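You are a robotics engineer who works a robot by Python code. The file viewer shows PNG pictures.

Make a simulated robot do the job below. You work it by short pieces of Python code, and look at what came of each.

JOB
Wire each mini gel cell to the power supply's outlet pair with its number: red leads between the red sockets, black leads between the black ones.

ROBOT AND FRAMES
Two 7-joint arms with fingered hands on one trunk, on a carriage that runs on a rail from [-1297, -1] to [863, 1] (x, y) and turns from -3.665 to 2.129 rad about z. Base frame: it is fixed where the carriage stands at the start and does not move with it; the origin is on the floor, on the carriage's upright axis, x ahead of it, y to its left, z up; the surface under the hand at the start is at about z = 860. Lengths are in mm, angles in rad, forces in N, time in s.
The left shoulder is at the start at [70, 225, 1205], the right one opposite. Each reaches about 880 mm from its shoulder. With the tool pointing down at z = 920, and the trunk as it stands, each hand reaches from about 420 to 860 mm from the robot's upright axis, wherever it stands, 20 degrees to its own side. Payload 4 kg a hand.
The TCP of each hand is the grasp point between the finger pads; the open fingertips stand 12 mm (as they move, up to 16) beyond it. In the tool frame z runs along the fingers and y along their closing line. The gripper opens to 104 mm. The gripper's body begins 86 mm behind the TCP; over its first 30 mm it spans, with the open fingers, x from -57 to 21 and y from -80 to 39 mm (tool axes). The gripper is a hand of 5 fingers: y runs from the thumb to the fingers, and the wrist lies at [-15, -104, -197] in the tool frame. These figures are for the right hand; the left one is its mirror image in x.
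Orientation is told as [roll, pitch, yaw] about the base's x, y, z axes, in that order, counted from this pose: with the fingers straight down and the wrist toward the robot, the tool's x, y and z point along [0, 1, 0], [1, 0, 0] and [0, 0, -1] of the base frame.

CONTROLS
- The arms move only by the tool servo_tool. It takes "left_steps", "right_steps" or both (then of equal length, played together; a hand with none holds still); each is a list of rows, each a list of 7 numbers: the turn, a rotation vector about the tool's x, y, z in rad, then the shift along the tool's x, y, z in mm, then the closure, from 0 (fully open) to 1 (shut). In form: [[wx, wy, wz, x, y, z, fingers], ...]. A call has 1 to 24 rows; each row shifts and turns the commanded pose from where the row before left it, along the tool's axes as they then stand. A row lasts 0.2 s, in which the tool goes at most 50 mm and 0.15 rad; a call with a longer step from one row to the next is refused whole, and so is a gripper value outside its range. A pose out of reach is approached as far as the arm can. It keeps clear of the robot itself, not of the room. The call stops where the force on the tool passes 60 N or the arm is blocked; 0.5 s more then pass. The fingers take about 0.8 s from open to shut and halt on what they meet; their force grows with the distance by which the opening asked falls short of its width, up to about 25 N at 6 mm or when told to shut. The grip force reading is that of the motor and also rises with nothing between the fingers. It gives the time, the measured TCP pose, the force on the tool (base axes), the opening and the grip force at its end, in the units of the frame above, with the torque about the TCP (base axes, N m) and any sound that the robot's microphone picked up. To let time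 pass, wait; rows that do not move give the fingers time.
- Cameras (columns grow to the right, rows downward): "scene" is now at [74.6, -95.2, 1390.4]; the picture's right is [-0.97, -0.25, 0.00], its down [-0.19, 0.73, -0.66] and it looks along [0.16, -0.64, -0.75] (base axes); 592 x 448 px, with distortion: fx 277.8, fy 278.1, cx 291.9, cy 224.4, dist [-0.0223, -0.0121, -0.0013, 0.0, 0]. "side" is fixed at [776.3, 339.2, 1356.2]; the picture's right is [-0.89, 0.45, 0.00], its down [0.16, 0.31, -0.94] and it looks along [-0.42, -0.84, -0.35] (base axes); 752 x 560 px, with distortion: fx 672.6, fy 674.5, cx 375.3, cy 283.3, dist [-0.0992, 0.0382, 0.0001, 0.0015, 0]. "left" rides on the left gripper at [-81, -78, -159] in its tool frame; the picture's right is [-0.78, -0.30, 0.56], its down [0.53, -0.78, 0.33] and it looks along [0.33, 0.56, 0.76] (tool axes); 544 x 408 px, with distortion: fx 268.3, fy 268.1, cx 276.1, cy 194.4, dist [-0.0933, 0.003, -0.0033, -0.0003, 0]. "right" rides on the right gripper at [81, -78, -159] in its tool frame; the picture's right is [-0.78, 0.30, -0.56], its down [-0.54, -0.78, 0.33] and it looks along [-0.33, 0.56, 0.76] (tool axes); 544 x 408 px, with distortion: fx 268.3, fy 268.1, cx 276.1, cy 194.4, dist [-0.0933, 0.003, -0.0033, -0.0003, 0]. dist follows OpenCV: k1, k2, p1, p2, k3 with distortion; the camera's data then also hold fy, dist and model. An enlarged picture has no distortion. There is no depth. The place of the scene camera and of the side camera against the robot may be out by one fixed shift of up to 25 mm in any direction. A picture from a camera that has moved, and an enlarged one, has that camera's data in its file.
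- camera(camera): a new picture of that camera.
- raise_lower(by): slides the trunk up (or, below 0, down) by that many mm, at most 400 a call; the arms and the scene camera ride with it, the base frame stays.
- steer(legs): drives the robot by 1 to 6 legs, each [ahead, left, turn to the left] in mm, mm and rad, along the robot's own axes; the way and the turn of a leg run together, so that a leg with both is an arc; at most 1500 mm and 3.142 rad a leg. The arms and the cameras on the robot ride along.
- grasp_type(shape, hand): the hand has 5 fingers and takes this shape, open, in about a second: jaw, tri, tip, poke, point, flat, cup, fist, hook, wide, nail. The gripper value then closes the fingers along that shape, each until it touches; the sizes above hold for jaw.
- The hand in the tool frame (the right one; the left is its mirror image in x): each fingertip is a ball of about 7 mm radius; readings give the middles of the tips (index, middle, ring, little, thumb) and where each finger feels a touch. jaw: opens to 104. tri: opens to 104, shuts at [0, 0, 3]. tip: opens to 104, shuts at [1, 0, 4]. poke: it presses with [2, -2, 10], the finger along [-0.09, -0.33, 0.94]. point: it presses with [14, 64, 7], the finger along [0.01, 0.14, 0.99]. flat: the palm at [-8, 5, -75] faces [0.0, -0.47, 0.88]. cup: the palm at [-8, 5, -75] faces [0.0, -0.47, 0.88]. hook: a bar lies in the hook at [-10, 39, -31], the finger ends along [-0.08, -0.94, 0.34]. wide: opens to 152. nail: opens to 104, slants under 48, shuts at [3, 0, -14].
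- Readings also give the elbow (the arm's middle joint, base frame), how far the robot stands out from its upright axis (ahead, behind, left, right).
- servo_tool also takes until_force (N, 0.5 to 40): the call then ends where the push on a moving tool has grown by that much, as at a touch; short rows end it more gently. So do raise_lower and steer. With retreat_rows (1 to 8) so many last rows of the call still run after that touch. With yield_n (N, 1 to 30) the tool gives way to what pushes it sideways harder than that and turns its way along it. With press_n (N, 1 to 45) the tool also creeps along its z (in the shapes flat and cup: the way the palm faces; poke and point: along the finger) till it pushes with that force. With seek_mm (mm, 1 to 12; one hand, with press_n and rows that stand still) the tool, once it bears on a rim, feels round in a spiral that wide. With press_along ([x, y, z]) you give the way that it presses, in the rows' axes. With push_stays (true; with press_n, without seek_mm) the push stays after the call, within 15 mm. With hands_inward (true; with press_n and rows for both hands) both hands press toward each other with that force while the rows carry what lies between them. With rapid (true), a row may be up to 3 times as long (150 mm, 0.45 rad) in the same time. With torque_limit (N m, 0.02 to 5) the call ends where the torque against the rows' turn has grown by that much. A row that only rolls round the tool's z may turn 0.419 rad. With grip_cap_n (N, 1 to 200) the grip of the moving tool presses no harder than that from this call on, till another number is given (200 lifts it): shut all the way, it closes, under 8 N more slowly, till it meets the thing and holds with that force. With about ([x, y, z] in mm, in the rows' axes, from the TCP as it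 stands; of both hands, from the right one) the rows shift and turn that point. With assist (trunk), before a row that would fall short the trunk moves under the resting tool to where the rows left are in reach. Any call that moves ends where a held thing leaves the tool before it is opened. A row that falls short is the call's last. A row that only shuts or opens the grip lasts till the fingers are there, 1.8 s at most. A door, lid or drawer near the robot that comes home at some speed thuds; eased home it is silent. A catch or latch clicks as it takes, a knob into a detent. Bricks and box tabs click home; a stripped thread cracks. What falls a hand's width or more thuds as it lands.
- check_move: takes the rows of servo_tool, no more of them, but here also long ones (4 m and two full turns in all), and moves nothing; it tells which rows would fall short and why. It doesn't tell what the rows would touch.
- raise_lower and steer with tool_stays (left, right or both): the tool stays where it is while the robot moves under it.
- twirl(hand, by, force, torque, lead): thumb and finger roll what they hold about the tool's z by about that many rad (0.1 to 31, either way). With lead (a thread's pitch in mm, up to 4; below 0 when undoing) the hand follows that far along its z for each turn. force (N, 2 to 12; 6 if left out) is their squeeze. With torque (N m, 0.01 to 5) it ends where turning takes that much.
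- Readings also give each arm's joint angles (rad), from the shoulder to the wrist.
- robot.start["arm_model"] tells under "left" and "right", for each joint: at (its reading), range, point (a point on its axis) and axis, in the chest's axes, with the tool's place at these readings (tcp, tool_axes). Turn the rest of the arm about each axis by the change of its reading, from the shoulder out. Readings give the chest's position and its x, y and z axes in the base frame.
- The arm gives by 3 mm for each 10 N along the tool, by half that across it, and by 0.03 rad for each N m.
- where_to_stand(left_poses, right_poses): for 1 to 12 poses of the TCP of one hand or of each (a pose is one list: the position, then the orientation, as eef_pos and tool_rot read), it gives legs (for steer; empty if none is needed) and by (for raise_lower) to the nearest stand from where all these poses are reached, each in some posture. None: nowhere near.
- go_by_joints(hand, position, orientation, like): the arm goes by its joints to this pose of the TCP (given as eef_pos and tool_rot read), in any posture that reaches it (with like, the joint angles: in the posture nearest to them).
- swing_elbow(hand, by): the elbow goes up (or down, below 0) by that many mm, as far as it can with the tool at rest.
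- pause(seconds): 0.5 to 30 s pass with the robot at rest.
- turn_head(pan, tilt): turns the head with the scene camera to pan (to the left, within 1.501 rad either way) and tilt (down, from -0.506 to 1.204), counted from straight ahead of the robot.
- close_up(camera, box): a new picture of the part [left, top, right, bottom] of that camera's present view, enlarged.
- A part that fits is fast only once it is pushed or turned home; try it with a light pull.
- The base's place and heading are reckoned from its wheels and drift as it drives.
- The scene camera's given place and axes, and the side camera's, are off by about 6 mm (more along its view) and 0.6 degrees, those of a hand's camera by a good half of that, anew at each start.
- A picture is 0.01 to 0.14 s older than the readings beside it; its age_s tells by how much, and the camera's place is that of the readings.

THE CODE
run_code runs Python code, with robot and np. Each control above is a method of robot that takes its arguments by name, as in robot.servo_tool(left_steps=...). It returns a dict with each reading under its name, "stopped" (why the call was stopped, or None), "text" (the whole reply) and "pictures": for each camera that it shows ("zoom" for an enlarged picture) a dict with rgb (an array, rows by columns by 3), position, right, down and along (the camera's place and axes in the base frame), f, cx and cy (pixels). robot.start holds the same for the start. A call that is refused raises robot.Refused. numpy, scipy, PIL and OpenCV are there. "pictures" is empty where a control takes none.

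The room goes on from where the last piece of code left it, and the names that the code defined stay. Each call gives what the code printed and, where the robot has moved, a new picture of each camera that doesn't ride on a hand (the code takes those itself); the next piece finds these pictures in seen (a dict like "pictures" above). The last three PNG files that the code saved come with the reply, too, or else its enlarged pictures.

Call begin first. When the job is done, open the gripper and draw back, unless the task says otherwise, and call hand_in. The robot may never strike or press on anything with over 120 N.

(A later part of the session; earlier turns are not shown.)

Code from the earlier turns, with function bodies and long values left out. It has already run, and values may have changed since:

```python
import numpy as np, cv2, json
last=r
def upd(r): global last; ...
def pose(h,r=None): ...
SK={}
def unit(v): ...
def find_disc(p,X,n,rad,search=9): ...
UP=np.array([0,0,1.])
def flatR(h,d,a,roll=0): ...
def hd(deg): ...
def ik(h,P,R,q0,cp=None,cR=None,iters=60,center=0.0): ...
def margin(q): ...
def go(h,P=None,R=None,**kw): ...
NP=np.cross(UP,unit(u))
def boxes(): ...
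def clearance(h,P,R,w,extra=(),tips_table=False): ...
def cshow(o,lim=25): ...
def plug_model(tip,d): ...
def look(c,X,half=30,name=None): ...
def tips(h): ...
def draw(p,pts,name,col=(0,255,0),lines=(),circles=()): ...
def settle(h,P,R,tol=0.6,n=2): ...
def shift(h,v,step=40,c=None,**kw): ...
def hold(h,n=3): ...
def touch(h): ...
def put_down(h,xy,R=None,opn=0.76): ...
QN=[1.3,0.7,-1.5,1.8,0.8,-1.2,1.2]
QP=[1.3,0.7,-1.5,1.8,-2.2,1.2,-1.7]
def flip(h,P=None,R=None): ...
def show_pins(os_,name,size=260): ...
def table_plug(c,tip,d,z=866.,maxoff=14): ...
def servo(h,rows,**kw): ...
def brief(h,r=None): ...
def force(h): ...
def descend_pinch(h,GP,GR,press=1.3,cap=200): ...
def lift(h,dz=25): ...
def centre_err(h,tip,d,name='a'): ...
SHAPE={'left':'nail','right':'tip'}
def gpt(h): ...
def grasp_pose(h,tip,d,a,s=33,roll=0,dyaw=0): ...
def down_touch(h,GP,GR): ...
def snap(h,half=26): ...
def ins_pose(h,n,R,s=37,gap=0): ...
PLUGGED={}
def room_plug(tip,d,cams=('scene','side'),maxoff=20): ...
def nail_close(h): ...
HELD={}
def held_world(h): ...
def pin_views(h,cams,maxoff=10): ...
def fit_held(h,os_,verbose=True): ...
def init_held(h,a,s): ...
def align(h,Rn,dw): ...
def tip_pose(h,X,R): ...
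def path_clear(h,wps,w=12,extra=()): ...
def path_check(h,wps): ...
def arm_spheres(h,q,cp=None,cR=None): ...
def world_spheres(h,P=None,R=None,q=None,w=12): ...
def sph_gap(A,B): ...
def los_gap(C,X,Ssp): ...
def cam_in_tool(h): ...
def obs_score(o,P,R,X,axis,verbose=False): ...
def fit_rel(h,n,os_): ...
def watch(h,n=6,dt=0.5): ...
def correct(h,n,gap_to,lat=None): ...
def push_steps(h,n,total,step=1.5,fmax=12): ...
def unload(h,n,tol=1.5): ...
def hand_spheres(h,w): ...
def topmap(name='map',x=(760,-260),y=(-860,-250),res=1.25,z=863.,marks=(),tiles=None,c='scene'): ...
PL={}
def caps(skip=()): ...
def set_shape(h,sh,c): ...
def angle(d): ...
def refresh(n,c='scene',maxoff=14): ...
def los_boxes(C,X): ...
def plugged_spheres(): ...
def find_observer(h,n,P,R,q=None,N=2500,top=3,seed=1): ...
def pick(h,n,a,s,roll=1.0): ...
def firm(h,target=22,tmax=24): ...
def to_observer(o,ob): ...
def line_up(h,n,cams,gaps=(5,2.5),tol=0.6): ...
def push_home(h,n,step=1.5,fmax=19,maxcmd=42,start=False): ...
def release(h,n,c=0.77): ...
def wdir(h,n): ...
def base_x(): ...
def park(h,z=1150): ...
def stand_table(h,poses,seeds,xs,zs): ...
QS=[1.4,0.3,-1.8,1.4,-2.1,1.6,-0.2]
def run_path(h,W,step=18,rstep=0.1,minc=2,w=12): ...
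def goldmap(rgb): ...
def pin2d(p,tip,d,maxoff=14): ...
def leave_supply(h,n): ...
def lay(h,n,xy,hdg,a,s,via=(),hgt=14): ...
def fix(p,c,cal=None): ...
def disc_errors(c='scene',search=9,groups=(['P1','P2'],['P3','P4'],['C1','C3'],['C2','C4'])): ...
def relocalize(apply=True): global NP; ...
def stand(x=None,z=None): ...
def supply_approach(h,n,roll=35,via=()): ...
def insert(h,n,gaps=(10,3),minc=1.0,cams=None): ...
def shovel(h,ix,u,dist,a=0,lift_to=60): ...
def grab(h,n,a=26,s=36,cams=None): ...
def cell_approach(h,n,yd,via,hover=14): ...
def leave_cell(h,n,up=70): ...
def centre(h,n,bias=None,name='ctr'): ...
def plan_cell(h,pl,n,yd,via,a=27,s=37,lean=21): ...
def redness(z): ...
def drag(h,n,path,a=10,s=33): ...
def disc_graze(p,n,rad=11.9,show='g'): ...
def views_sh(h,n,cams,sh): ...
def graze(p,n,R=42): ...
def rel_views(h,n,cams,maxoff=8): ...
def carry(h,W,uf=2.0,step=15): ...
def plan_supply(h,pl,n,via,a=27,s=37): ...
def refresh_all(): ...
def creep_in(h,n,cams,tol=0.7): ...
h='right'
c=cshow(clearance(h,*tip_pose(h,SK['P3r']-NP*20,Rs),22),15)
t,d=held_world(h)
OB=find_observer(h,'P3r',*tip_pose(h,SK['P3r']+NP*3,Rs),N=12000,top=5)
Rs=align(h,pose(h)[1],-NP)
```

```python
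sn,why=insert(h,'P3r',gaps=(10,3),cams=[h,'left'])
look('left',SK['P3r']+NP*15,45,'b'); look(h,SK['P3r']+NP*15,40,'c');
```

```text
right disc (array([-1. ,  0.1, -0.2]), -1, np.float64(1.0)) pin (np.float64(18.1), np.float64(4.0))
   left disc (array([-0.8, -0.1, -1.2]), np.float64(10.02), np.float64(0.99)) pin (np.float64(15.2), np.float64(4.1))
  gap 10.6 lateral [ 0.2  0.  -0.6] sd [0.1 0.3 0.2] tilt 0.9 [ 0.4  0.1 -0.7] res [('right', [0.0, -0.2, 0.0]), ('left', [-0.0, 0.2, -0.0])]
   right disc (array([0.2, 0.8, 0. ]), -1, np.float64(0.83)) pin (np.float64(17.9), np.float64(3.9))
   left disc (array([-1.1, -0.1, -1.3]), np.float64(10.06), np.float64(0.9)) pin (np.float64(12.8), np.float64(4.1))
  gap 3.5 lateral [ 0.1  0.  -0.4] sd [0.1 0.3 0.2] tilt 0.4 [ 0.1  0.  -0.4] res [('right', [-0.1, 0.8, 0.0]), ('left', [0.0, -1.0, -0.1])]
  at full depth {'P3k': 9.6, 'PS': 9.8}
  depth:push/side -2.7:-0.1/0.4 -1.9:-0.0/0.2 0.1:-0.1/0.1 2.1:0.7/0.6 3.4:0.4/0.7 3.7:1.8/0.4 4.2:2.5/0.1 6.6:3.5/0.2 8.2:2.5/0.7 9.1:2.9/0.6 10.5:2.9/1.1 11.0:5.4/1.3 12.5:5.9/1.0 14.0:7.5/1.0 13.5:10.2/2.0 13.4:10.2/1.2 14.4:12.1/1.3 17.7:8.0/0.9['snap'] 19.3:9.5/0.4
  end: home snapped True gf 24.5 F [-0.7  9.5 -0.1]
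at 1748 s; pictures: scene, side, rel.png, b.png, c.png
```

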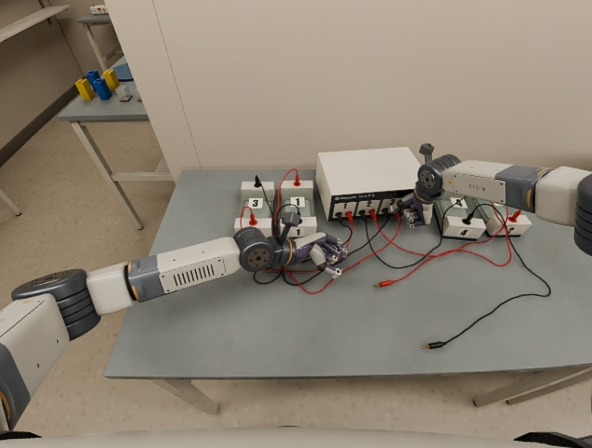

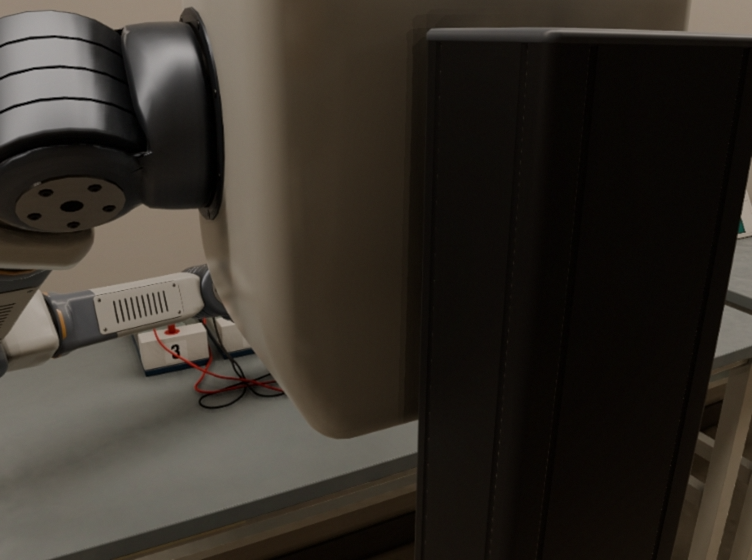

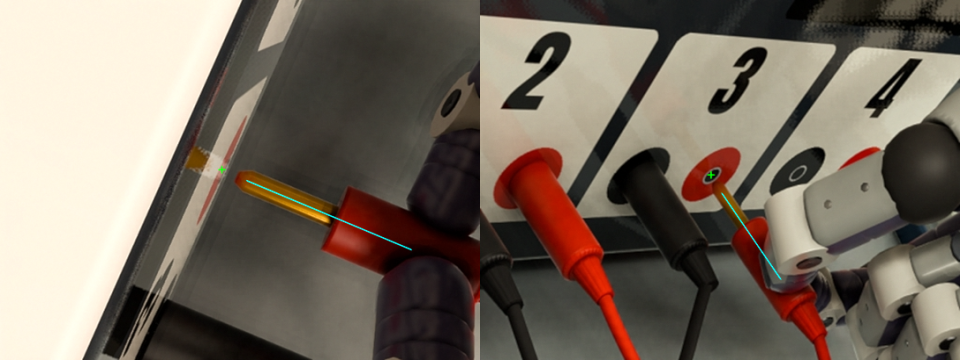

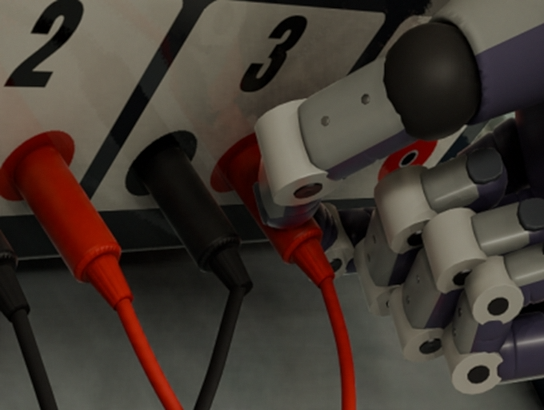

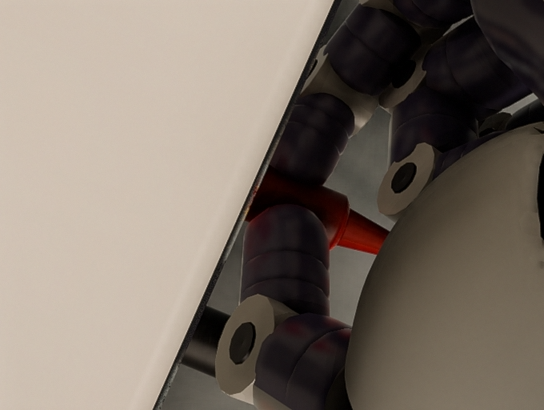

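```python
P,R=pose(h); w=wdir(h,'P3r'); print(w)
c=path_clear(h,[(P+w*16+NP*4,R),(P+w*61+NP*24,R),(P+w*61+NP*54+UP*60,R)],25); print(c); assert min(c.values())>3
leave_supply(h,'P3r'); look('left',SK['P3r']+NP*15,45,'b')
park('left'); go(h,[200,-500,1100],flatR(h,hd(20),25,15),quiet=True); refresh_all()
for n in ['P4k','P4r']:
    if n=='P4r': PLUGGED['P4k']=1
    for lean in [15,20,25]:
        init_held(h,lean,37)
        for roll in [25,35,45]:
            Rs=flatR(h,-NP,lean,roll); print(n,lean,roll,cshow(clearance(h,*tip_pose(h,SK[n]-NP*20,Rs),24),15),'hover',cshow(clearance(h,*tip_pose(h,SK[n]+NP*25,Rs),12),15))
del PLUGGED['P4k']
```

```text
[-0.6 -0.1  0.8]
{'P3k': 10.0, 'PS': 10.1, 'P3kc': 13.8, 'table': 17.7}
right t 1753.3 pos [222.3, -678.0, 889.3] F [-0.65, -1.35, -0.48] w 2.2 gf 24.8 
right t 1755.4 pos [222.2, -677.2, 889.9] F [-0.02, 0.04, -0.32] w 24.2 gf 0.1 
   None
right t 1759.9 pos [184.8, -657.0, 940.1] F [0.15, 0.06, -0.1] w 24.2 gf 0.0 
  parked left [1.131, 1.578, -1.042, 2.093, 1.539, -0.932, 0.66]
   R1b scene [ 322.8 -460.3  866. ] 102 L 17.8
   R4b scene [ 247.  -310.4  866. ] 98 L 19.0
P4k 15 25 {'P3r': 6.0, 'P3rc': 9.7, 'PS': 9.7} hover {'P3rc': 11.5}
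P4k 15 35 {'PS': 9.7, 'P3r': 11.7, 'table': 14.3} hover {'C4': 8.2}
P4k 15 45 {'table': 9.2, 'PS': 9.7, 'C4': 9.9} hover {'C4': 1.5, 'table': 13.5}
P4k 20 25 {'P3r': 5.9, 'P3rc': 9.5, 'PS': 9.7} hover {'P3rc': 11.4}
P4k 20 35 {'PS': 9.7, 'P3r': 11.6, 'table': 14.3} hover {'C4': 9.3}
P4k 20 45 {'table': 9.2, 'PS': 9.7, 'C4': 10.8} hover {'C4': 3.5, 'table': 13.4}
P4k 25 25 {'P3r': 5.7, 'P3rc': 9.3, 'PS': 9.7} hover {'P3rc': 11.4}
P4k 25 35 {'PS': 9.7, 'P3r': 11.4, 'table': 14.2, 'P3rc': 14.9} hover {'C4': 10.6}
P4k 25 45 {'table': 9.1, 'PS': 9.7, 'C4': 12.8} hover {'C4': 3.6, 'table': 13.3}
P4r 15 25 {'C4': -2.0, 'P4k': 0.9, 'P4kc': 5.0, 'PS': 9.7} hover {'C4': -9.1, 'P4kc': 6.7}
P4r 15 35 {'C4': -6.8, 'P4k': 5.2, 'P4kc': 9.1, 'PS': 9.7, 'table': 14.3} hover {'C4': -13.3, 'P4kc': 10.6}
P4r 15 45 {'C4': -13.6, 'P4k': 8.9, 'table': 9.2, 'PS': 9.7, 'P4kc': 12.7} hover {'C4': -18.4, 'table': 13.5, 'P4kc': 13.9}
P4r 20 25 {'C4': -2.5, 'P4k': 0.8, 'P4kc': 4.8, 'PS': 9.7} hover {'C4': -9.5, 'P4kc': 6.7}
P4r 20 35 {'C4': -7.2, 'P4k': 5.1, 'P4kc': 9.0, 'PS': 9.7, 'table': 14.3} hover {'C4': -14.3, 'P4kc': 10.5}
P4r 20 45 {'C4': -13.2, 'P4k': 8.8, 'table': 9.2, 'PS': 9.7, 'P4kc': 12.6} hover {'C4': -18.6, 'table': 13.4, 'P4kc': 13.8}
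P4r 25 25 {'C4': -2.8, 'P4k': 0.7, 'P4kc': 4.7, 'PS': 9.7} hover {'C4': -10.6, 'P4kc': 6.7}
P4r 25 35 {'C4': -8.6, 'P4k': 5.0, 'P4kc': 8.8, 'PS': 9.7, 'table': 14.2} hover {'C4': -14.6, 'P4kc': 10.5}
P4r 25 45 {'C4': -14.8, 'P4k': 8.7, 'table': 9.1, 'PS': 9.7, 'P4kc': 12.5} hover {'C4': -18.4, 'table': 13.3, 'P4kc': 13.8}
at 1768 s; pictures: scene, side, b.png
```

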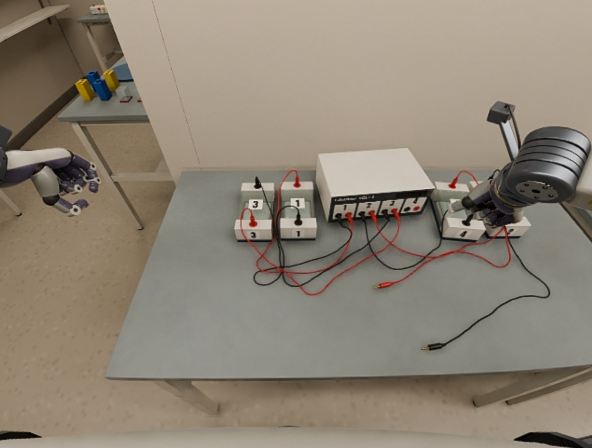

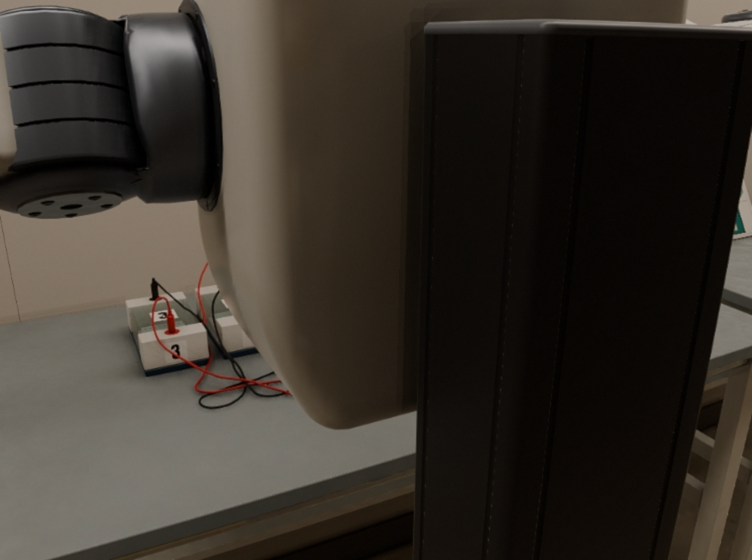

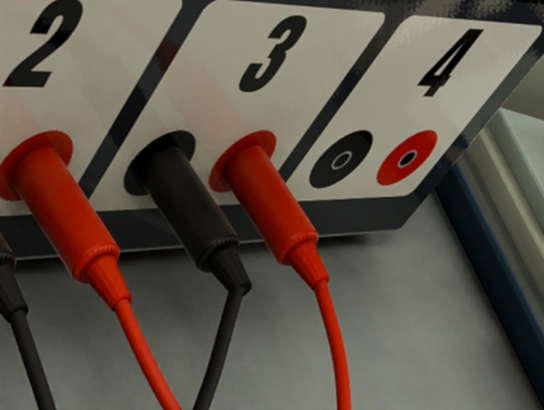

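```python
print(SHAPE)
sv={k:HELD.get(k) for k in ['left','right']}
def scan(hh,n,leans=(21,),rolls=range(-70,91,10),s=37):
    for lean in leans:
        init_held(hh,lean,s)
        for roll in rolls:
            Rs=flatR(hh,-NP,lean,roll); a=clearance(hh,*tip_pose(hh,SK[n]-NP*20,Rs),22); b=clearance(hh,*tip_pose(hh,SK[n]+NP*6,Rs),12)
            m=min(min(a.values()),min(b.values()))
            if m>-8: print('  ',hh,n,lean,roll,'min %.1f'%m,cshow(a,10),'hover',cshow(b,10))
print('P4r first'); scan('right','P4r'); scan('left','P4r')
PLUGGED['P4r']=1; print('P4k after'); scan('right','P4k'); scan('left','P4k'); del PLUGGED['P4r']
PLUGGED['P4k']=1; print('P4r after'); scan('right','P4r'); scan('left','P4r'); del PLUGGED['P4k']
```

```text
{'left': 'nail', 'right': 'nail'}
P4r first
   right P4r 21 -30 min 1.7 {'P3r': 1.7, 'P3rc': 3.5, 'PS': 9.7} hover {'P3rc': 3.6}
   right P4r 21 -20 min 9.1 {'P3r': 9.1, 'PS': 9.7} hover {}
   right P4r 21 -10 min 9.3 {'PS': 9.7} hover {'C4': 9.3}
   right P4r 21 0 min 2.7 {'C4': 4.1, 'PS': 9.7} hover {'C4': 2.7}
   right P4r 21 10 min -0.4 {'C4': 1.1, 'PS': 9.7} hover {'C4': -0.4}
   right P4r 21 20 min -3.5 {'C4': -0.3, 'PS': 9.7} hover {'C4': -3.5}
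   left P4r 21 0 min 6.8 {'PS': 9.7, 'C4kc': 9.9} hover {'C4': 6.8}
   left P4r 21 10 min 7.1 {'P3r': 7.1, 'PS': 9.7} hover {}
   left P4r 21 20 min 1.9 {'P3r': 1.9, 'P3rc': 4.8, 'PS': 9.7} hover {'P3rc': 9.8}
   left P4r 21 30 min 1.6 {'P3r': 1.6, 'P3rc': 4.2, 'PS': 9.7} hover {'P3rc': 8.0}
   left P4r 21 40 min 0.9 {'P3r': 0.9, 'P3rc': 2.2, 'PS': 9.7} hover {'P3rc': 4.8}
   left P4r 21 50 min -2.1 {'P3rc': -2.1, 'P3r': 0.0, 'table': 7.1, 'PS': 9.7} hover {'P3rc': 1.0}
   left P4r 21 60 min -7.6 {'P3rc': -7.6, 'table': -0.9, 'P3r': 0.3, 'PS': 9.7} hover {'P3rc': -1.2, 'table': 3.4}
P4k after
   right P4k 21 30 min -7.2 {'P4rc': -7.2, 'P4r': 0.2, 'P3r': 8.9, 'PS': 9.7} hover {'P4rc': -0.4}
   right P4k 21 40 min -5.0 {'P4rc': -5.0, 'P4r': 3.7, 'PS': 9.7} hover {'P4rc': 3.1, 'C4': 8.5}
   right P4k 21 50 min -1.9 {'P4rc': -1.9, 'P4r': 5.9, 'table': 7.1, 'C4': 8.2, 'PS': 9.7} hover {'C4': 2.4, 'P4rc': 5.9}
   right P4k 21 60 min -4.4 {'table': -0.9, 'C4': 1.9, 'P4rc': 2.2, 'P4r': 8.0, 'PS': 9.7} hover {'C4': -4.4, 'table': 3.4, 'P4rc': 8.4}
   left P4k 21 50 min -4.4 {'P3rc': -4.4, 'P3kc': -2.2, 'P3k': -0.1, 'P3r': 4.3, 'table': 7.1, 'PS': 9.7} hover {'P3kc': 0.9, 'P3rc': 3.2}
   left P4k 21 60 min -7.7 {'P3kc': -7.7, 'table': -0.9, 'P3k': 0.3, 'P3rc': 1.1, 'P3r': 8.2, 'PS': 9.7} hover {'P3kc': -1.3, 'table': 3.4, 'P3rc': 7.4}
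P4r after
   right P4r 21 -30 min -2.8 {'P4k': -2.2, 'P4kc': 0.8, 'P3r': 1.7, 'P3rc': 3.5, 'PS': 9.7} hover {'P4kc': -2.8, 'P3rc': 3.6}
   right P4r 21 -20 min -5.9 {'P4k': -5.9, 'P4kc': -1.5, 'P3r': 9.1, 'PS': 9.7} hover {'P4kc': -5.9, 'P4k': 8.0}
   right P4r 21 10 min -6.4 {'P4k': -6.4, 'P4kc': -1.7, 'C4': 1.1, 'PS': 9.7} hover {'P4kc': -2.9, 'C4': -0.4, 'P4k': 8.4}
   right P4r 21 20 min -3.5 {'P4k': -1.3, 'C4': -0.3, 'P4kc': 2.8, 'PS': 9.7} hover {'C4': -3.5, 'P4kc': 2.0}
   left P4r 21 30 min -7.1 {'P4kc': -7.1, 'P4k': 0.2, 'P3r': 1.6, 'P3rc': 4.2, 'PS': 9.7} hover {'P4kc': -0.4, 'P3rc': 8.0}
   left P4r 21 40 min -4.9 {'P4kc': -4.9, 'P3r': 0.9, 'P3rc': 2.2, 'P4k': 3.7, 'PS': 9.7} hover {'P4kc': 3.1, 'P3rc': 4.8}
   left P4r 21 50 min -2.1 {'P3rc': -2.1, 'P4kc': -1.9, 'P3r': 0.0, 'P4k': 5.9, 'table': 7.1, 'PS': 9.7} hover {'P3rc': 1.0, 'P4kc': 5.9}
   left P4r 21 60 min -7.6 {'P3rc': -7.6, 'table': -0.9, 'P3r': 0.3, 'P4kc': 2.2, 'P4k': 8.0, 'PS': 9.7} hover {'P3rc': -1.2, 'table': 3.4, 'P4kc': 8.4}
at 1768 s; pictures: none, as the robot has not moved
```

```python
for n,c,A,hs in boxes(): print(n,c,np.round(A,3).tolist(),hs)
h='right'; init_held(h,21,37); e1=np.cross(NP,UP); print(e1)
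for roll,gap in [(22,4),(30,4),(30,-20)]:
    P,R=tip_pose(h,SK['P4r']+NP*gap,flatR(h,-NP,21,roll)); S_=hand_spheres(h,12); C=P+S_[:,:3]@R.T
    n,c,A,hs=[b for b in boxes() if b[0]=='C4'][0]; q=np.abs((C-c)@A.T)-hs; dd=np.linalg.norm(np.maximum(q,0),axis=1)+np.minimum(q.max(1),0)-S_[:,3]
    print(roll,gap)
    for i in np.argsort(dd)[:6]: print('   ',i,'tool',S_[i,:4],'world',C[i],'d %.1f'%dd[i])
```

```text
PS [ 281.  -787.6  918. ] [[0.994, 0.112, -0.0], [-0.112, 0.994, 0.0], [0.0, 0.0, 1.0]] [149  99  58]
C1 [ 507.8 -709.1  890. ] [[-1.0, -0.002, 0.0], [0.002, -1.0, 0.0], [0.0, 0.0, 1.0]] [52 97 30]
C2 [ -96.8 -710.3  890. ] [[1.0, 0.001, -0.0], [-0.001, 1.0, -0.0], [0.0, 0.0, 1.0]] [52 97 30]
C3 [ 630.7 -704.8  890. ] [[1.0, -0.008, 0.0], [0.008, 1.0, -0.0], [0.0, 0.0, 1.0]] [52 97 30]
C4 [  30.8 -702.4  890. ] [[-0.991, 0.132, 0.0], [-0.132, -0.991, -0.0], [0.0, 0.0, 1.0]] [52 97 30]
[ 1.   0.1 -0. ]
22 4
    16 tool [  3.   37.8 -56.7   8.7] world [  94.4 -652.9  921.6] d -4.0
    15 tool [  3.   39.3 -52.    8.7] world [  94.8 -654.5  917. ] d -3.6
    14 tool [  3.   40.9 -47.3   8.6] world [  95.2 -656.2  912.4] d -3.0
    13 tool [  3.   42.4 -42.7   8.6] world [  95.5 -657.8  907.8] d -2.3
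    66 tool [-14.   32.  -61.8   8.6] world [  98.2 -634.6  922.6] d -2.3
    12 tool [  3.   44.  -38.    8.5] world [  95.9 -659.4  903.2] d -1.7
30 4
    67 tool [-14.   32.  -66.4   8.7] world [  93.2 -633.5  919.9] d -8.0
    17 tool [  3.   36.2 -61.3   8.8] world [  90.9 -651.6  919. ] d -8.0
    91 tool [-31.   27.2 -71.    8.8] world [  96.3 -615.6  920.7] d -7.3
    16 tool [  3.   37.8 -56.7   8.7] world [  91.9 -653.2  914.4] d -6.8
    66 tool [-14.   32.  -61.8   8.6] world [  95.5 -634.9  916.2] d -5.5
    15 tool [  3.   39.3 -52.    8.7] world [  92.9 -654.7  909.9] d -5.5
30 -20
    68 tool [-14.   32.  -70.9   8.8] world [  93.6 -656.   923.5] d -3.4
    92 tool [-31.   27.6 -75.5   8.9] world [  96.3 -638.1  924.2] d -2.8
    18 tool [  3.   34.7 -66.    8.8] world [  92.5 -673.9  923.5] d -2.4
    67 tool [-14.   32.  -66.4   8.7] world [  95.9 -657.4  919.9] d -2.2
    17 tool [  3.   36.2 -61.3   8.8] world [  93.6 -675.4  919. ] d -2.2
    91 tool [-31.   27.2 -71.    8.8] world [  98.9 -639.4  920.7] d -1.6
at 1768 s; pictures: none, as the robot has not moved
```

```python
park('right')
n,c,A,hs=[b for b in boxes() if b[0]=='C4'][0]
cor=[c+A[0]*sx*52+A[1]*sy*97 for sx in (-1,1) for sy in (-1,1)]
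topmap(name='m1',x=(200,-60),y=(-830,-580),res=4,z=920.,marks=[('',p_) for p_ in cor]+[('',SK['C4k']),('',SK['C4r'])],tiles=(1,1))
topmap(name='m2',x=(200,-60),y=(-830,-580),res=4,z=863.,marks=[('',p_) for p_ in cor],tiles=(1,1))
print(cor)
```

```text
parked right [2.007, 1.55, -1.929, 2.094, -1.616, 0.92, -2.464]
[array([  95.2, -613.2,  890. ]), array([  69.5, -805.5,  890. ]), array([  -7.8, -599.4,  890. ]), array([ -33.5, -791.7,  890. ])]
at 1770 s; pictures: scene, side, m1.png, m2.png
```

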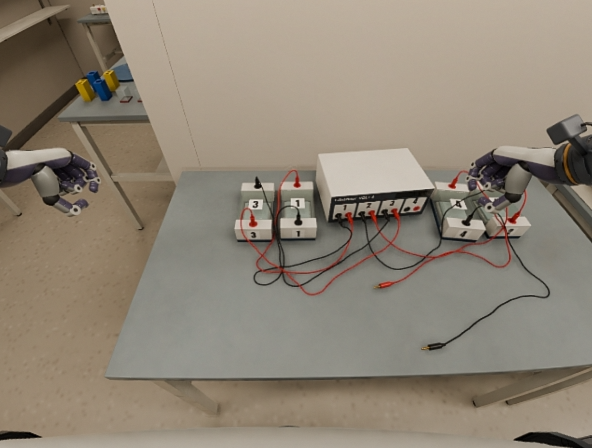

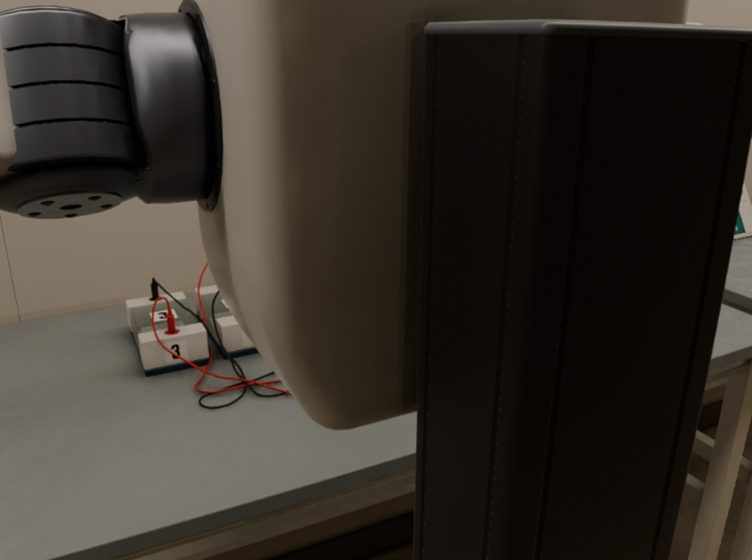

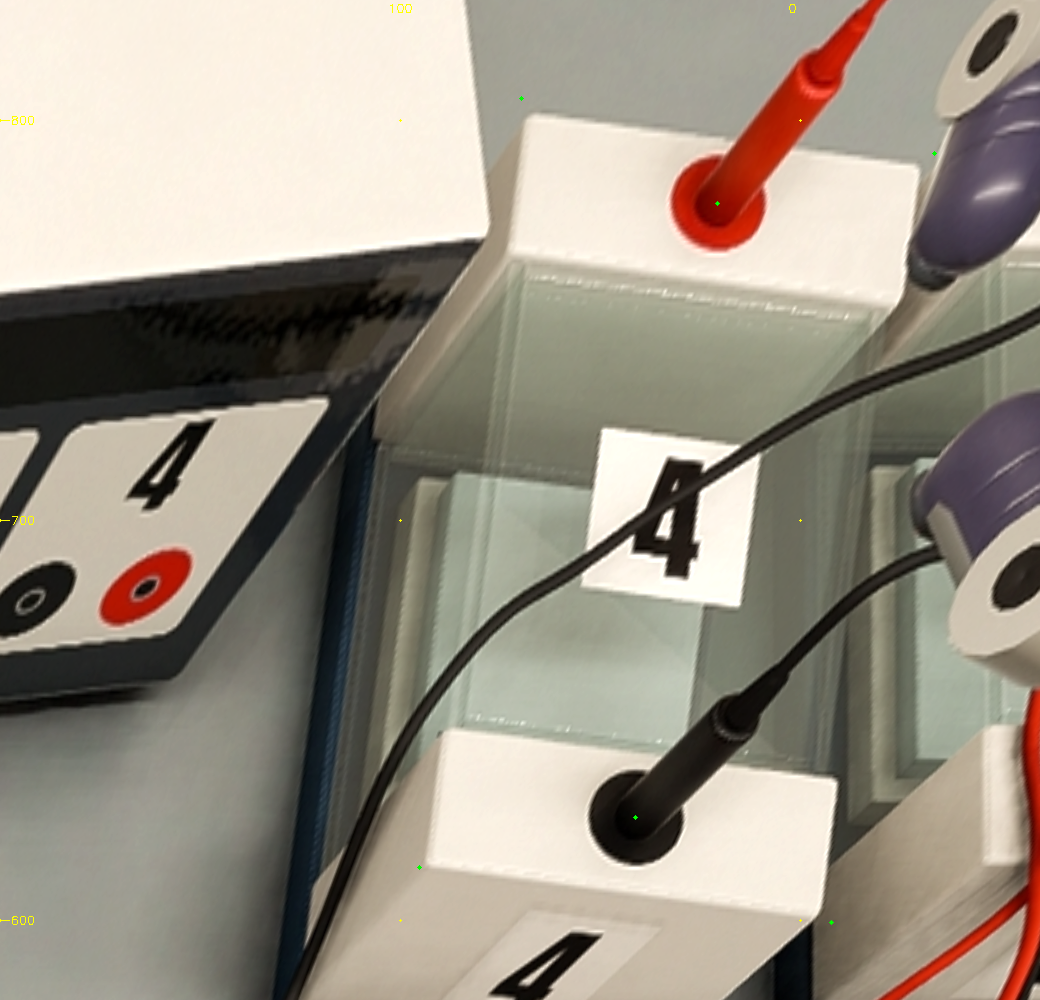

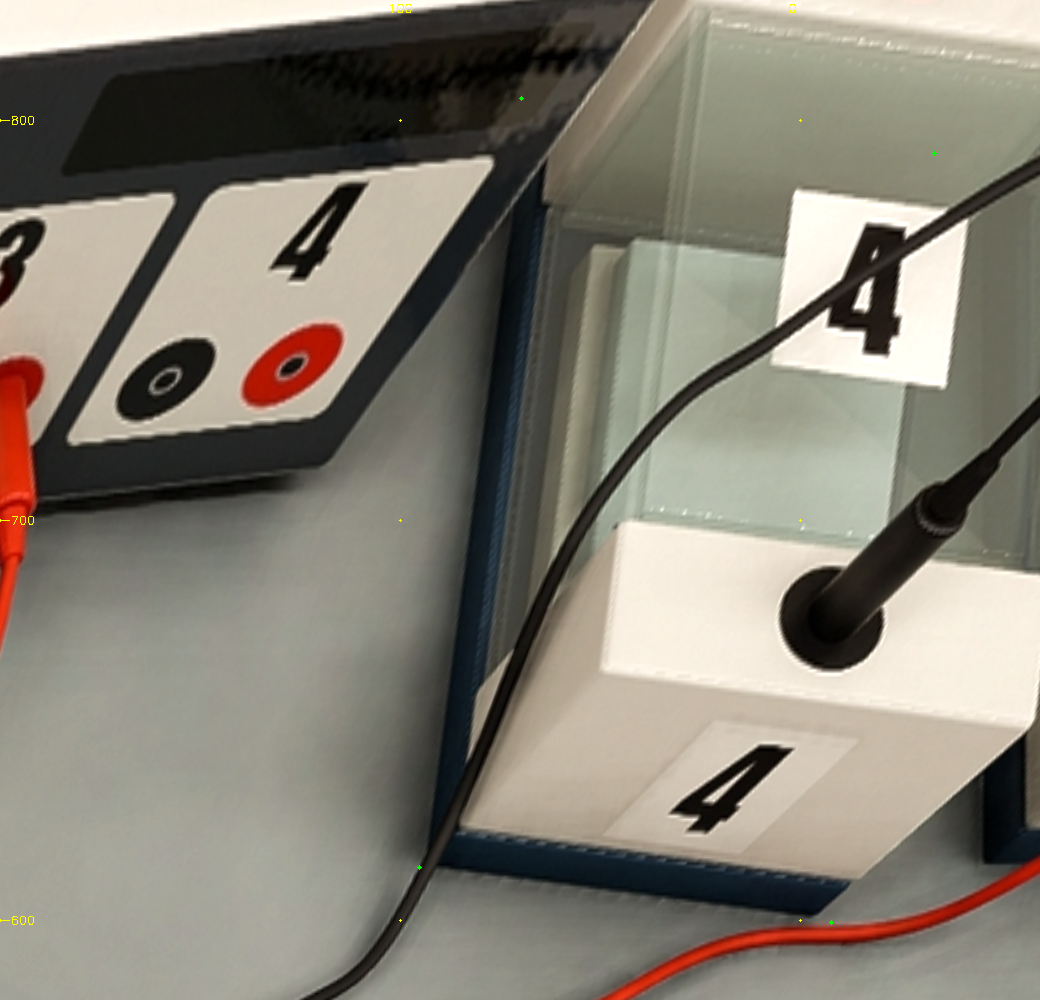

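```python
h='right'; HELD[h]=(np.array([37.3,-4.3,0.7]),unit([0.95,-0.04,0.31]))
PLUGGED['P4k']=1
for roll in [10,15,20,25,30]:
    Rs=align(h,flatR(h,-NP,21,roll),-NP); print(roll,cshow(clearance(h,*tip_pose(h,SK['P4r']-NP*19,Rs),10),10),'hover',cshow(clearance(h,*tip_pose(h,SK['P4r']+NP*4,Rs),10),10))
del PLUGGED['P4k']
init_held(h,21,37); Rs=flatR(h,-NP,21,35); Rr=flatR(h,-NP,21,20)
poses=[grasp_pose(h,*PL['R4b'],27,37,1),grasp_pose(h,*PL['R1b'],27,37,1),tip_pose(h,SK['P4k']+NP*70+UP*40,Rs),tip_pose(h,SK['P4k']-NP*20,Rs),tip_pose(h,SK['P4r']-NP*20,Rr)]
stand_table(h,poses,[QP,QP,QS,QS,QS],[330,380,430,480,540],[1260,1300,1350])
```

```text
10 {'P4k': -1.5, 'P4kc': 2.2, 'C4': 3.8} hover {'C4': -1.8, 'P4kc': 1.5, 'P4k': 8.1}
15 {'P4k': 1.0, 'C4': 2.4, 'P4kc': 4.6} hover {'C4': -3.2, 'P4kc': 4.0, 'P4k': 9.7}
20 {'C4': 0.5, 'P4k': 3.4, 'P4kc': 7.0} hover {'C4': -5.0, 'P4kc': 6.4}
25 {'C4': -1.9, 'P4k': 5.7, 'P4kc': 9.2} hover {'C4': -7.3, 'P4kc': 8.7}
30 {'C4': -4.6, 'P4k': 7.9} hover {'C4': -9.9}
1260 330:0.1/0.2/0.8/0.8/0.8 e1019 | 380:0.2/0.4/0.8/0.8/0.8 e1067 | 430:0.2/0.5/0.8/0.8/0.8 e1106 | 480:X/0.6/0.8/0.8/0.8 e1147 | 540:0.4/0.5/0.9/0.7/0.7 e1181
1300 330:0.1/0.2/0.8/0.7/0.7 e1049 | 380:0.2/0.3/0.8/0.7/0.7 e1089 | 430:0.3/0.4/0.8/0.7/0.7 e1123 | 480:0.4/0.6/0.8/0.7/0.7 e1165 | 540:X/0.6/0.9/0.6/0.6 e1202
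1350 330:0.1/0.2/0.7/0.6/0.6 e1088 | 380:0.2/0.3/0.7/0.6/0.6 e1116 | 430:0.3/0.4/0.7/0.6/0.6 e1149 | 480:0.4/0.5/0.8/0.6/0.6 e1189 | 540:0.6/0.7/0.9/0.5/0.5 e1227
at 1770 s; pictures: none, as the robot has not moved
```

```python
upd(robot.raise_lower(by=float(1330-last['chest position'][2]))); hold('left',2); print(last['chest position'])
refresh_all(); h='right'
GP,GR=grasp_pose(h,*PL['R4b'],27,37,1); go(h,GP+UP*200+np.array([0,-70,0]),GR,quiet=True); go(h,GP+UP*90,GR,quiet=True); print(last['right_joint angles'])
refresh('R4b',h,maxoff=20)
init_held(h,23,36); Rs=flatR(h,-NP,23,35); GP,GR=grasp_pose(h,*PL['R4b'],27,37,1)
VIA=[tip_pose(h,X,flatR(h,hd(g),23,r)) for X,g,r in [([250,-370,960],85,0),([225,-480,1000],35,18)]]
W=[(GP+UP*70,GR),(GP,GR),(GP+UP*50,GR)]+VIA+[tip_pose(h,SK['P4k']+NP*75+UP*55+e1*10,Rs),tip_pose(h,SK['P4k']+NP*32+UP*18+e1*3,Rs),tip_pose(h,SK['P4k']+NP*18,Rs),tip_pose(h,SK['P4k']-NP*20,Rs)]
t=path_check(h,W); print(t,path_clear(h,W,12)); assert t.startswith('every')
grab(h,'R4b',27,37,cams=[h,'scene'])
```

```text
[540.5, 0.5, 1327.7]
   R1b scene [ 322.6 -460.4  866. ] 102 L 17.7
   R4b scene [ 246.9 -310.5  866. ] 98 L 18.8
  OFF by 4.0 mm 0.007 rad
[1.454, 1.737, -2.299, 2.149, -1.564, 0.143, -3.03]
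   R4b right [ 247.3 -311.1  866. ] 98 L 18.1
right hand would fall short: row 4, 10, 11, 12, 13 (row 4: joint 7 at its end (1 is at the shoulder); short by 66.0 mm and 0.244 rad; another posture of the arm reaches the last pose; with assist the robot looks for a place from which the rows are in reach) {'table': 2.2, 'PS': 8.7, 'C4': 9.3, 'P3r': 12.1, 'P3rc': 15.1}
Traceback (most recent call last):
  File "code186", line 8, in <module>
    t=path_check(h,W); print(t,path_clear(h,W,12)); assert t.startswith('every')
                                                           ~~~~~~~~~~~~^^^^^^^^^
AssertionError
at 1776 s; pictures: scene, side, 2914_zoom.png, 2916_zoom.png, 2922_zoom.png
```

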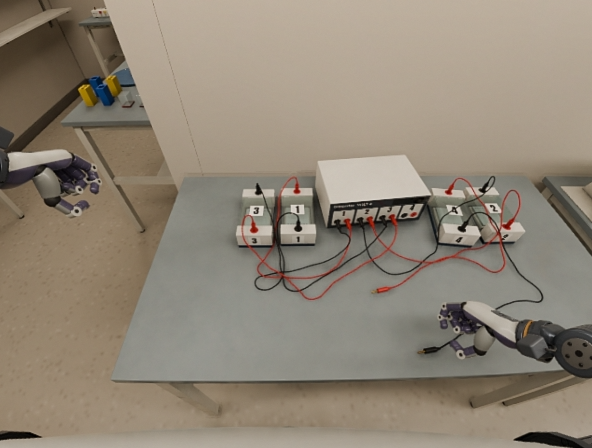

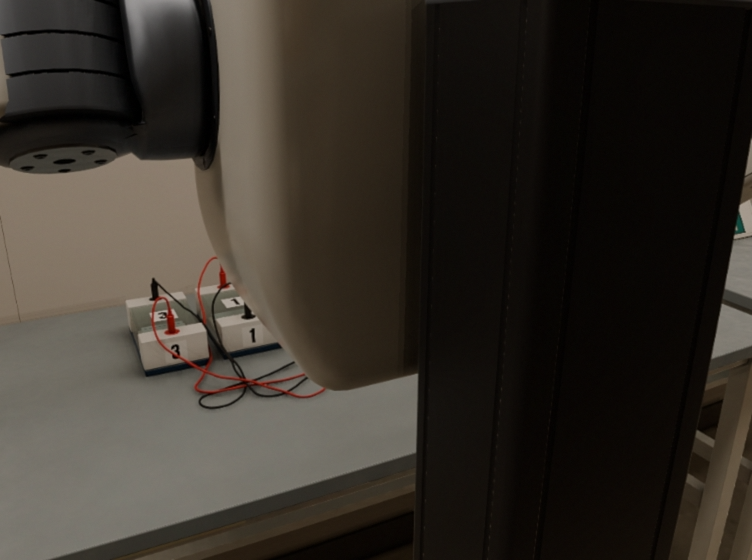

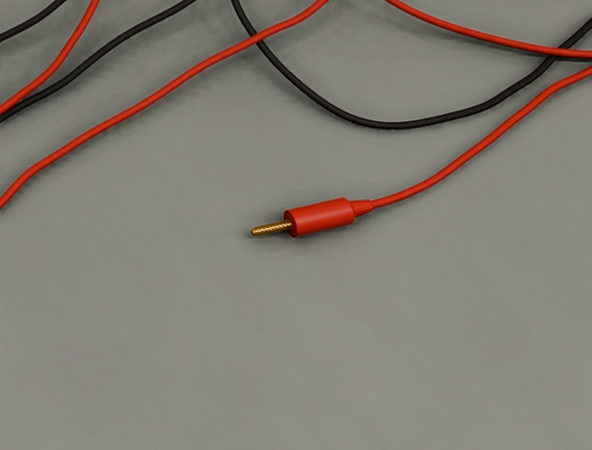

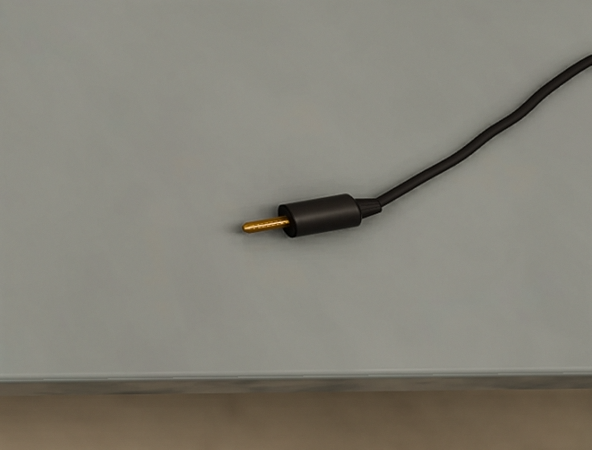

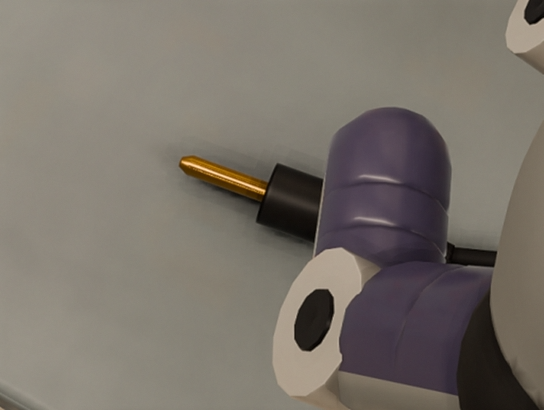

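```python
print(last['right_elbow'])
for sd in [QP,[0.7,1.3,-1.1,2.1,-2.3,0.7,-2.4],[0.5,1.2,-1.0,2.0,-2.6,0.7,-2.0],QN]:
    for c_ in [0.0,0.4]:
        out=[]
        for P,R in [(GP+UP*90,GR),(GP,GR)]:
            q,e,pp=ik(h,P,R,sd,center=c_,iters=80); out.append('%s e%.3f m%.2f el%s'%(np.round(q,2).tolist(),e,margin(q).min(),np.round(pp[3])))
        print(c_,' | '.join(out))
```

```text
[-22.7, -24.2, 1323.9]
0.0 [0.63, 1.7, -1.56, 2.16, -2.48, 0.0, -2.05] e0.000 m0.36 el[ -24.  -52. 1351.] | [-0.4, 1.41, -0.6, 1.93, -2.86, -0.02, -1.82] e0.000 m0.00 el[ -18.  -56. 1267.]
0.4 [0.65, 1.7, -1.58, 2.16, -2.22, 0.01, -2.31] e0.000 m0.36 el[ -24.  -51. 1351.] | [-0.34, 1.43, -0.66, 1.93, -2.26, -0.03, -2.41] e0.000 m0.59 el[ -19.  -59. 1269.]
0.0 [0.63, 1.7, -1.56, 2.16, -2.42, 0.01, -2.11] e0.000 m0.36 el[ -24.  -52. 1351.] | [-0.29, 1.43, -0.73, 1.93, -2.03, -0.04, -2.63] e0.000 m0.37 el[ -19.  -63. 1271.]
0.4 [0.65, 1.7, -1.58, 2.16, -2.22, 0.01, -2.31] e0.000 m0.36 el[ -24.  -51. 1351.] | [-0.34, 1.43, -0.66, 1.93, -2.26, -0.03, -2.41] e0.000 m0.59 el[ -19.  -59. 1269.]
0.0 [0.62, 1.7, -1.55, 2.16, -2.71, 0.0, -1.82] e0.000 m0.16 el[ -24.  -52. 1352.] | [-0.38, 1.42, -0.62, 1.93, -2.58, -0.02, -2.1] e0.000 m0.29 el[ -18.  -57. 1268.]
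0.4 [0.65, 1.7, -1.58, 2.16, -2.22, 0.01, -2.31] e0.000 m0.36 el[ -24.  -51. 1351.] | [-0.34, 1.43, -0.66, 1.93, -2.26, -0.03, -2.41] e0.000 m0.59 el[ -19.  -59. 1269.]
0.0 [0.63, 1.7, -1.56, 2.16, 0.62, -0.01, 1.13] e0.000 m0.36 el[ -24.  -52. 1351.] | [-0.57, 1.35, -0.38, 1.93, -1.35, 0.07, 2.9] e0.000 m0.10 el[ -14.  -37. 1255.]
0.4 [0.63, 1.7, -1.56, 2.16, 0.65, -0.01, 1.1] e0.000 m0.36 el[ -24.  -52. 1351.] | [-0.41, 1.41, -0.59, 1.93, 0.19, 0.02, 1.41] e0.000 m0.59 el[ -18.  -55. 1267.]
at 1776 s; pictures: none, as the robot has not moved
```

```python
go(h,[200,-450,1130],flatR(h,hd(80),20),quiet=True)
r=upd(robot.steer(legs=[[0,float(440-base_x()),0]])); hold('left',2); print(r['stopped'],last['robot x, y, heading'],last['chest position'],last['right_joint angles'])
for n in ['P4k','P4r']:
    p=look('scene',SK[n],30); X,r_,q_=find_disc(p,SK[n],NP,9.9,6); print(n,None if X is None else X-SK[n],r_,q_)
```

```text
None [438.6, -0.4, -1.575] [437.2, -0.6, 1332.4] [1.702, 1.665, -1.773, 2.257, -1.923, 0.85, -2.143]
P4k [-0.1 -0.   0.1] 10.07017565322189 1.0
P4r [-0.2 -0.   0.2] 10.023072017522269 1.0
at 1780 s; pictures: scene, side, 2930_zoom.png, 2932_zoom.png
```

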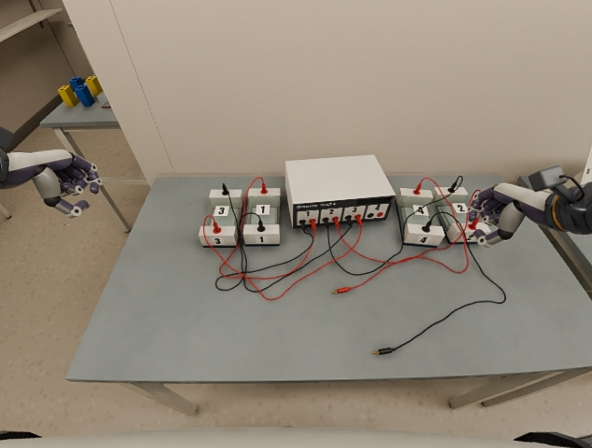

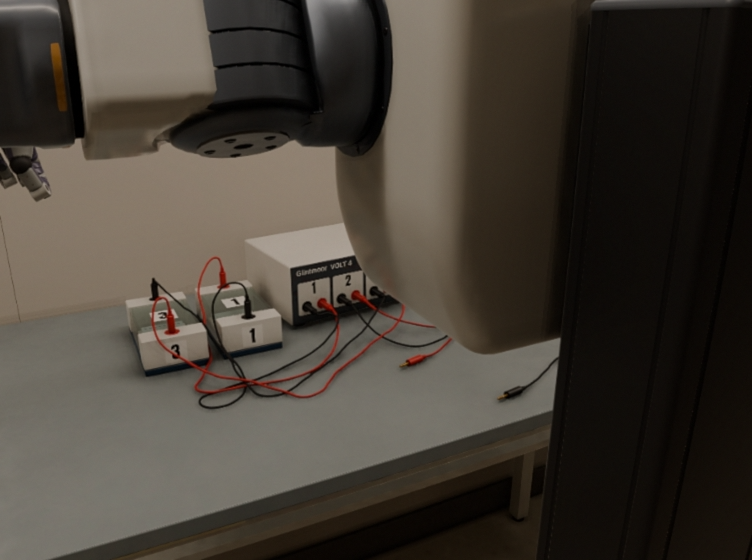

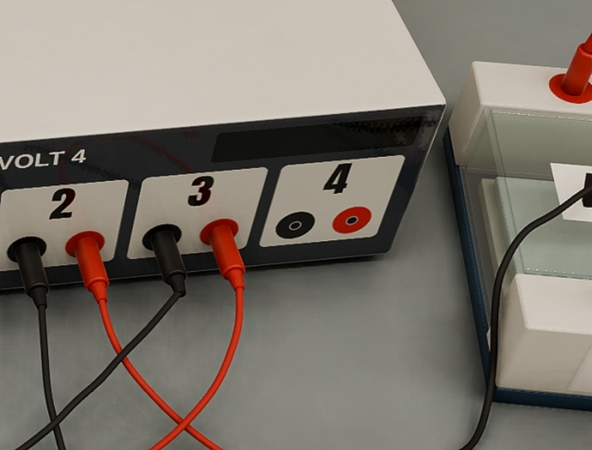

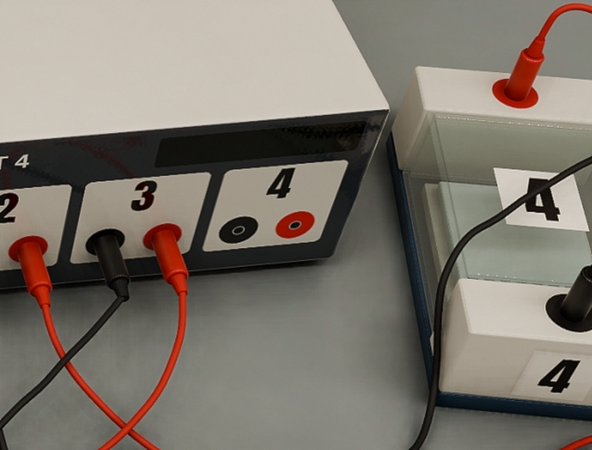

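```python
refresh_all(); init_held(h,23,36); Rs=flatR(h,-NP,23,35); GP,GR=grasp_pose(h,*PL['R4b'],27,37,1)
def W4k():
    VIA=[tip_pose(h,X,flatR(h,hd(g),23,r)) for X,g,r in [([250,-390,940],80,0),([225,-480,1000],35,18)]]
    return [(GP+UP*70,GR),(GP,GR),(GP+UP*40,GR)]+VIA+[tip_pose(h,SK['P4k']+NP*75+UP*55+e1*10,Rs),tip_pose(h,SK['P4k']+NP*32+UP*18+e1*3,Rs),tip_pose(h,SK['P4k']+NP*18,Rs),tip_pose(h,SK['P4k']-NP*20,Rs)]
print(path_check(h,[(GP+UP*120+np.array([0,-70,0]),GR)]+W4k()))
q,e,pp=ik(h,GP,GR,QP,center=0.4,iters=80); print(np.round(q,2).tolist(),e,pp[3])
```

```text
R1b scene [ 322.4 -460.3  866. ] 102 L 18.1
   R4b scene [ 246.4 -310.3  866. ] 98 L 18.8
every row is in reach
[-0.47, 1.05, -0.39, 2.09, -2.54, 0.4, -2.4] 6.545310541502404e-08 [ -78.5   -2.6 1166.7]
at 1780 s; pictures: scene, side, 2935_zoom.png, 2937_zoom.png
```

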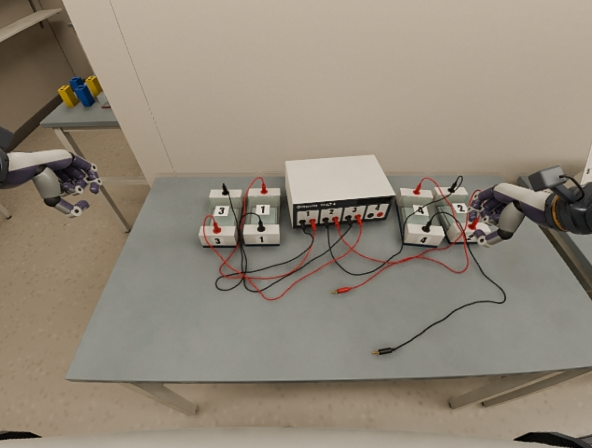

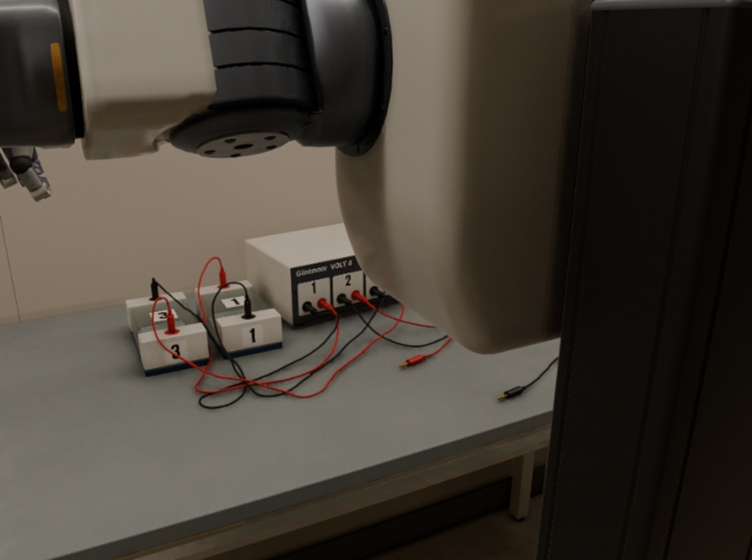

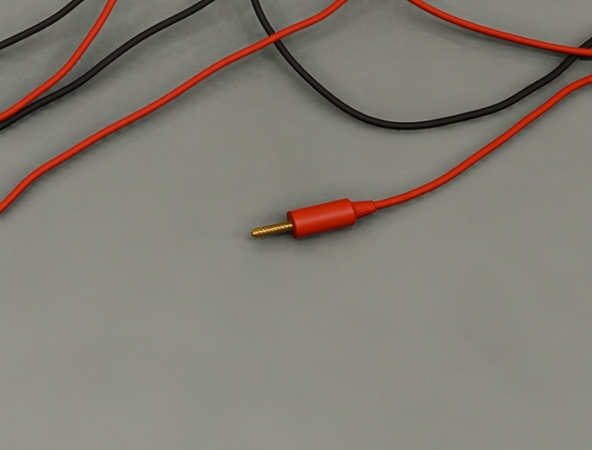

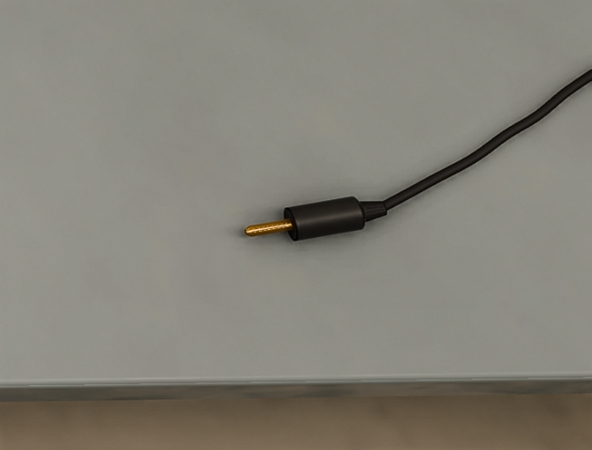

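```python
go(h,GP+UP*120+np.array([0,-70,0]),GR,quiet=True); go(h,GP+UP*70,GR,quiet=True); print(last['right_joint angles'],last['right_elbow'])
t=path_check(h,W4k()); print(t); assert t.startswith('every')
grab(h,'R4b',27,37,cams=[h,'side','scene']); print(last['right_joint angles'])
```

```text
[-0.321, 1.375, -0.581, 2.283, -2.882, 0.375, -1.778] [-122.1, -57.1, 1254.2]
every row is in reach
  clear {'table': 2.2}
right t 1792.4 pos [214.4, -316.2, 854.4] F [-0.1, 0.01, 0.68] w 22.9 gf 0.1 
  touch [[-3.2, 21.4, -7.7], None, None, None, None] [array([ 213.6, -335.9,  867.1]), array([ 206.3, -297.4,  869.6])]
  hand cam: tip [ 247.5 -310.4  866. ] s 38.0, plug off toward index -1.2, yaw 0.5
right t 1796.5 pos [213.3, -313.2, 853.4] F [-0.47, 0.99, 3.57] w 6.5 gf 5.4 
   [[3.2, 2.2, -12.7], None, None, None, [3.7, -9.2, -12.6]]
right t 1797.9 pos [213.4, -313.9, 861.0] F [0.37, 0.01, 0.02] w 5.7 gf 5.3 
   [[2.8, 2.6, -13.1], None, None, None, [2.5, -9.5, -12.2]]
right t 1800.5 pos [214.2, -314.5, 879.5] F [-0.2, 0.6, 0.0] w 3.3 gf 11.3 
   no pin in scene None
  held: tip [ 40.1 -14.1  -5.6] sd [0.3 0.3 0.7] lean 15.3 side -14.9 s 40.5 axis at grip [  2.3  -3.7 -15.9]
   res [('right', [-0.0, 0.0, -0.1]), ('side', [0.2, -1.1, 2.6])]
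[-0.508, 1.119, -0.349, 2.178, -2.585, 0.426, -2.29]
at 1800 s; pictures: scene, side, ctr.png
```

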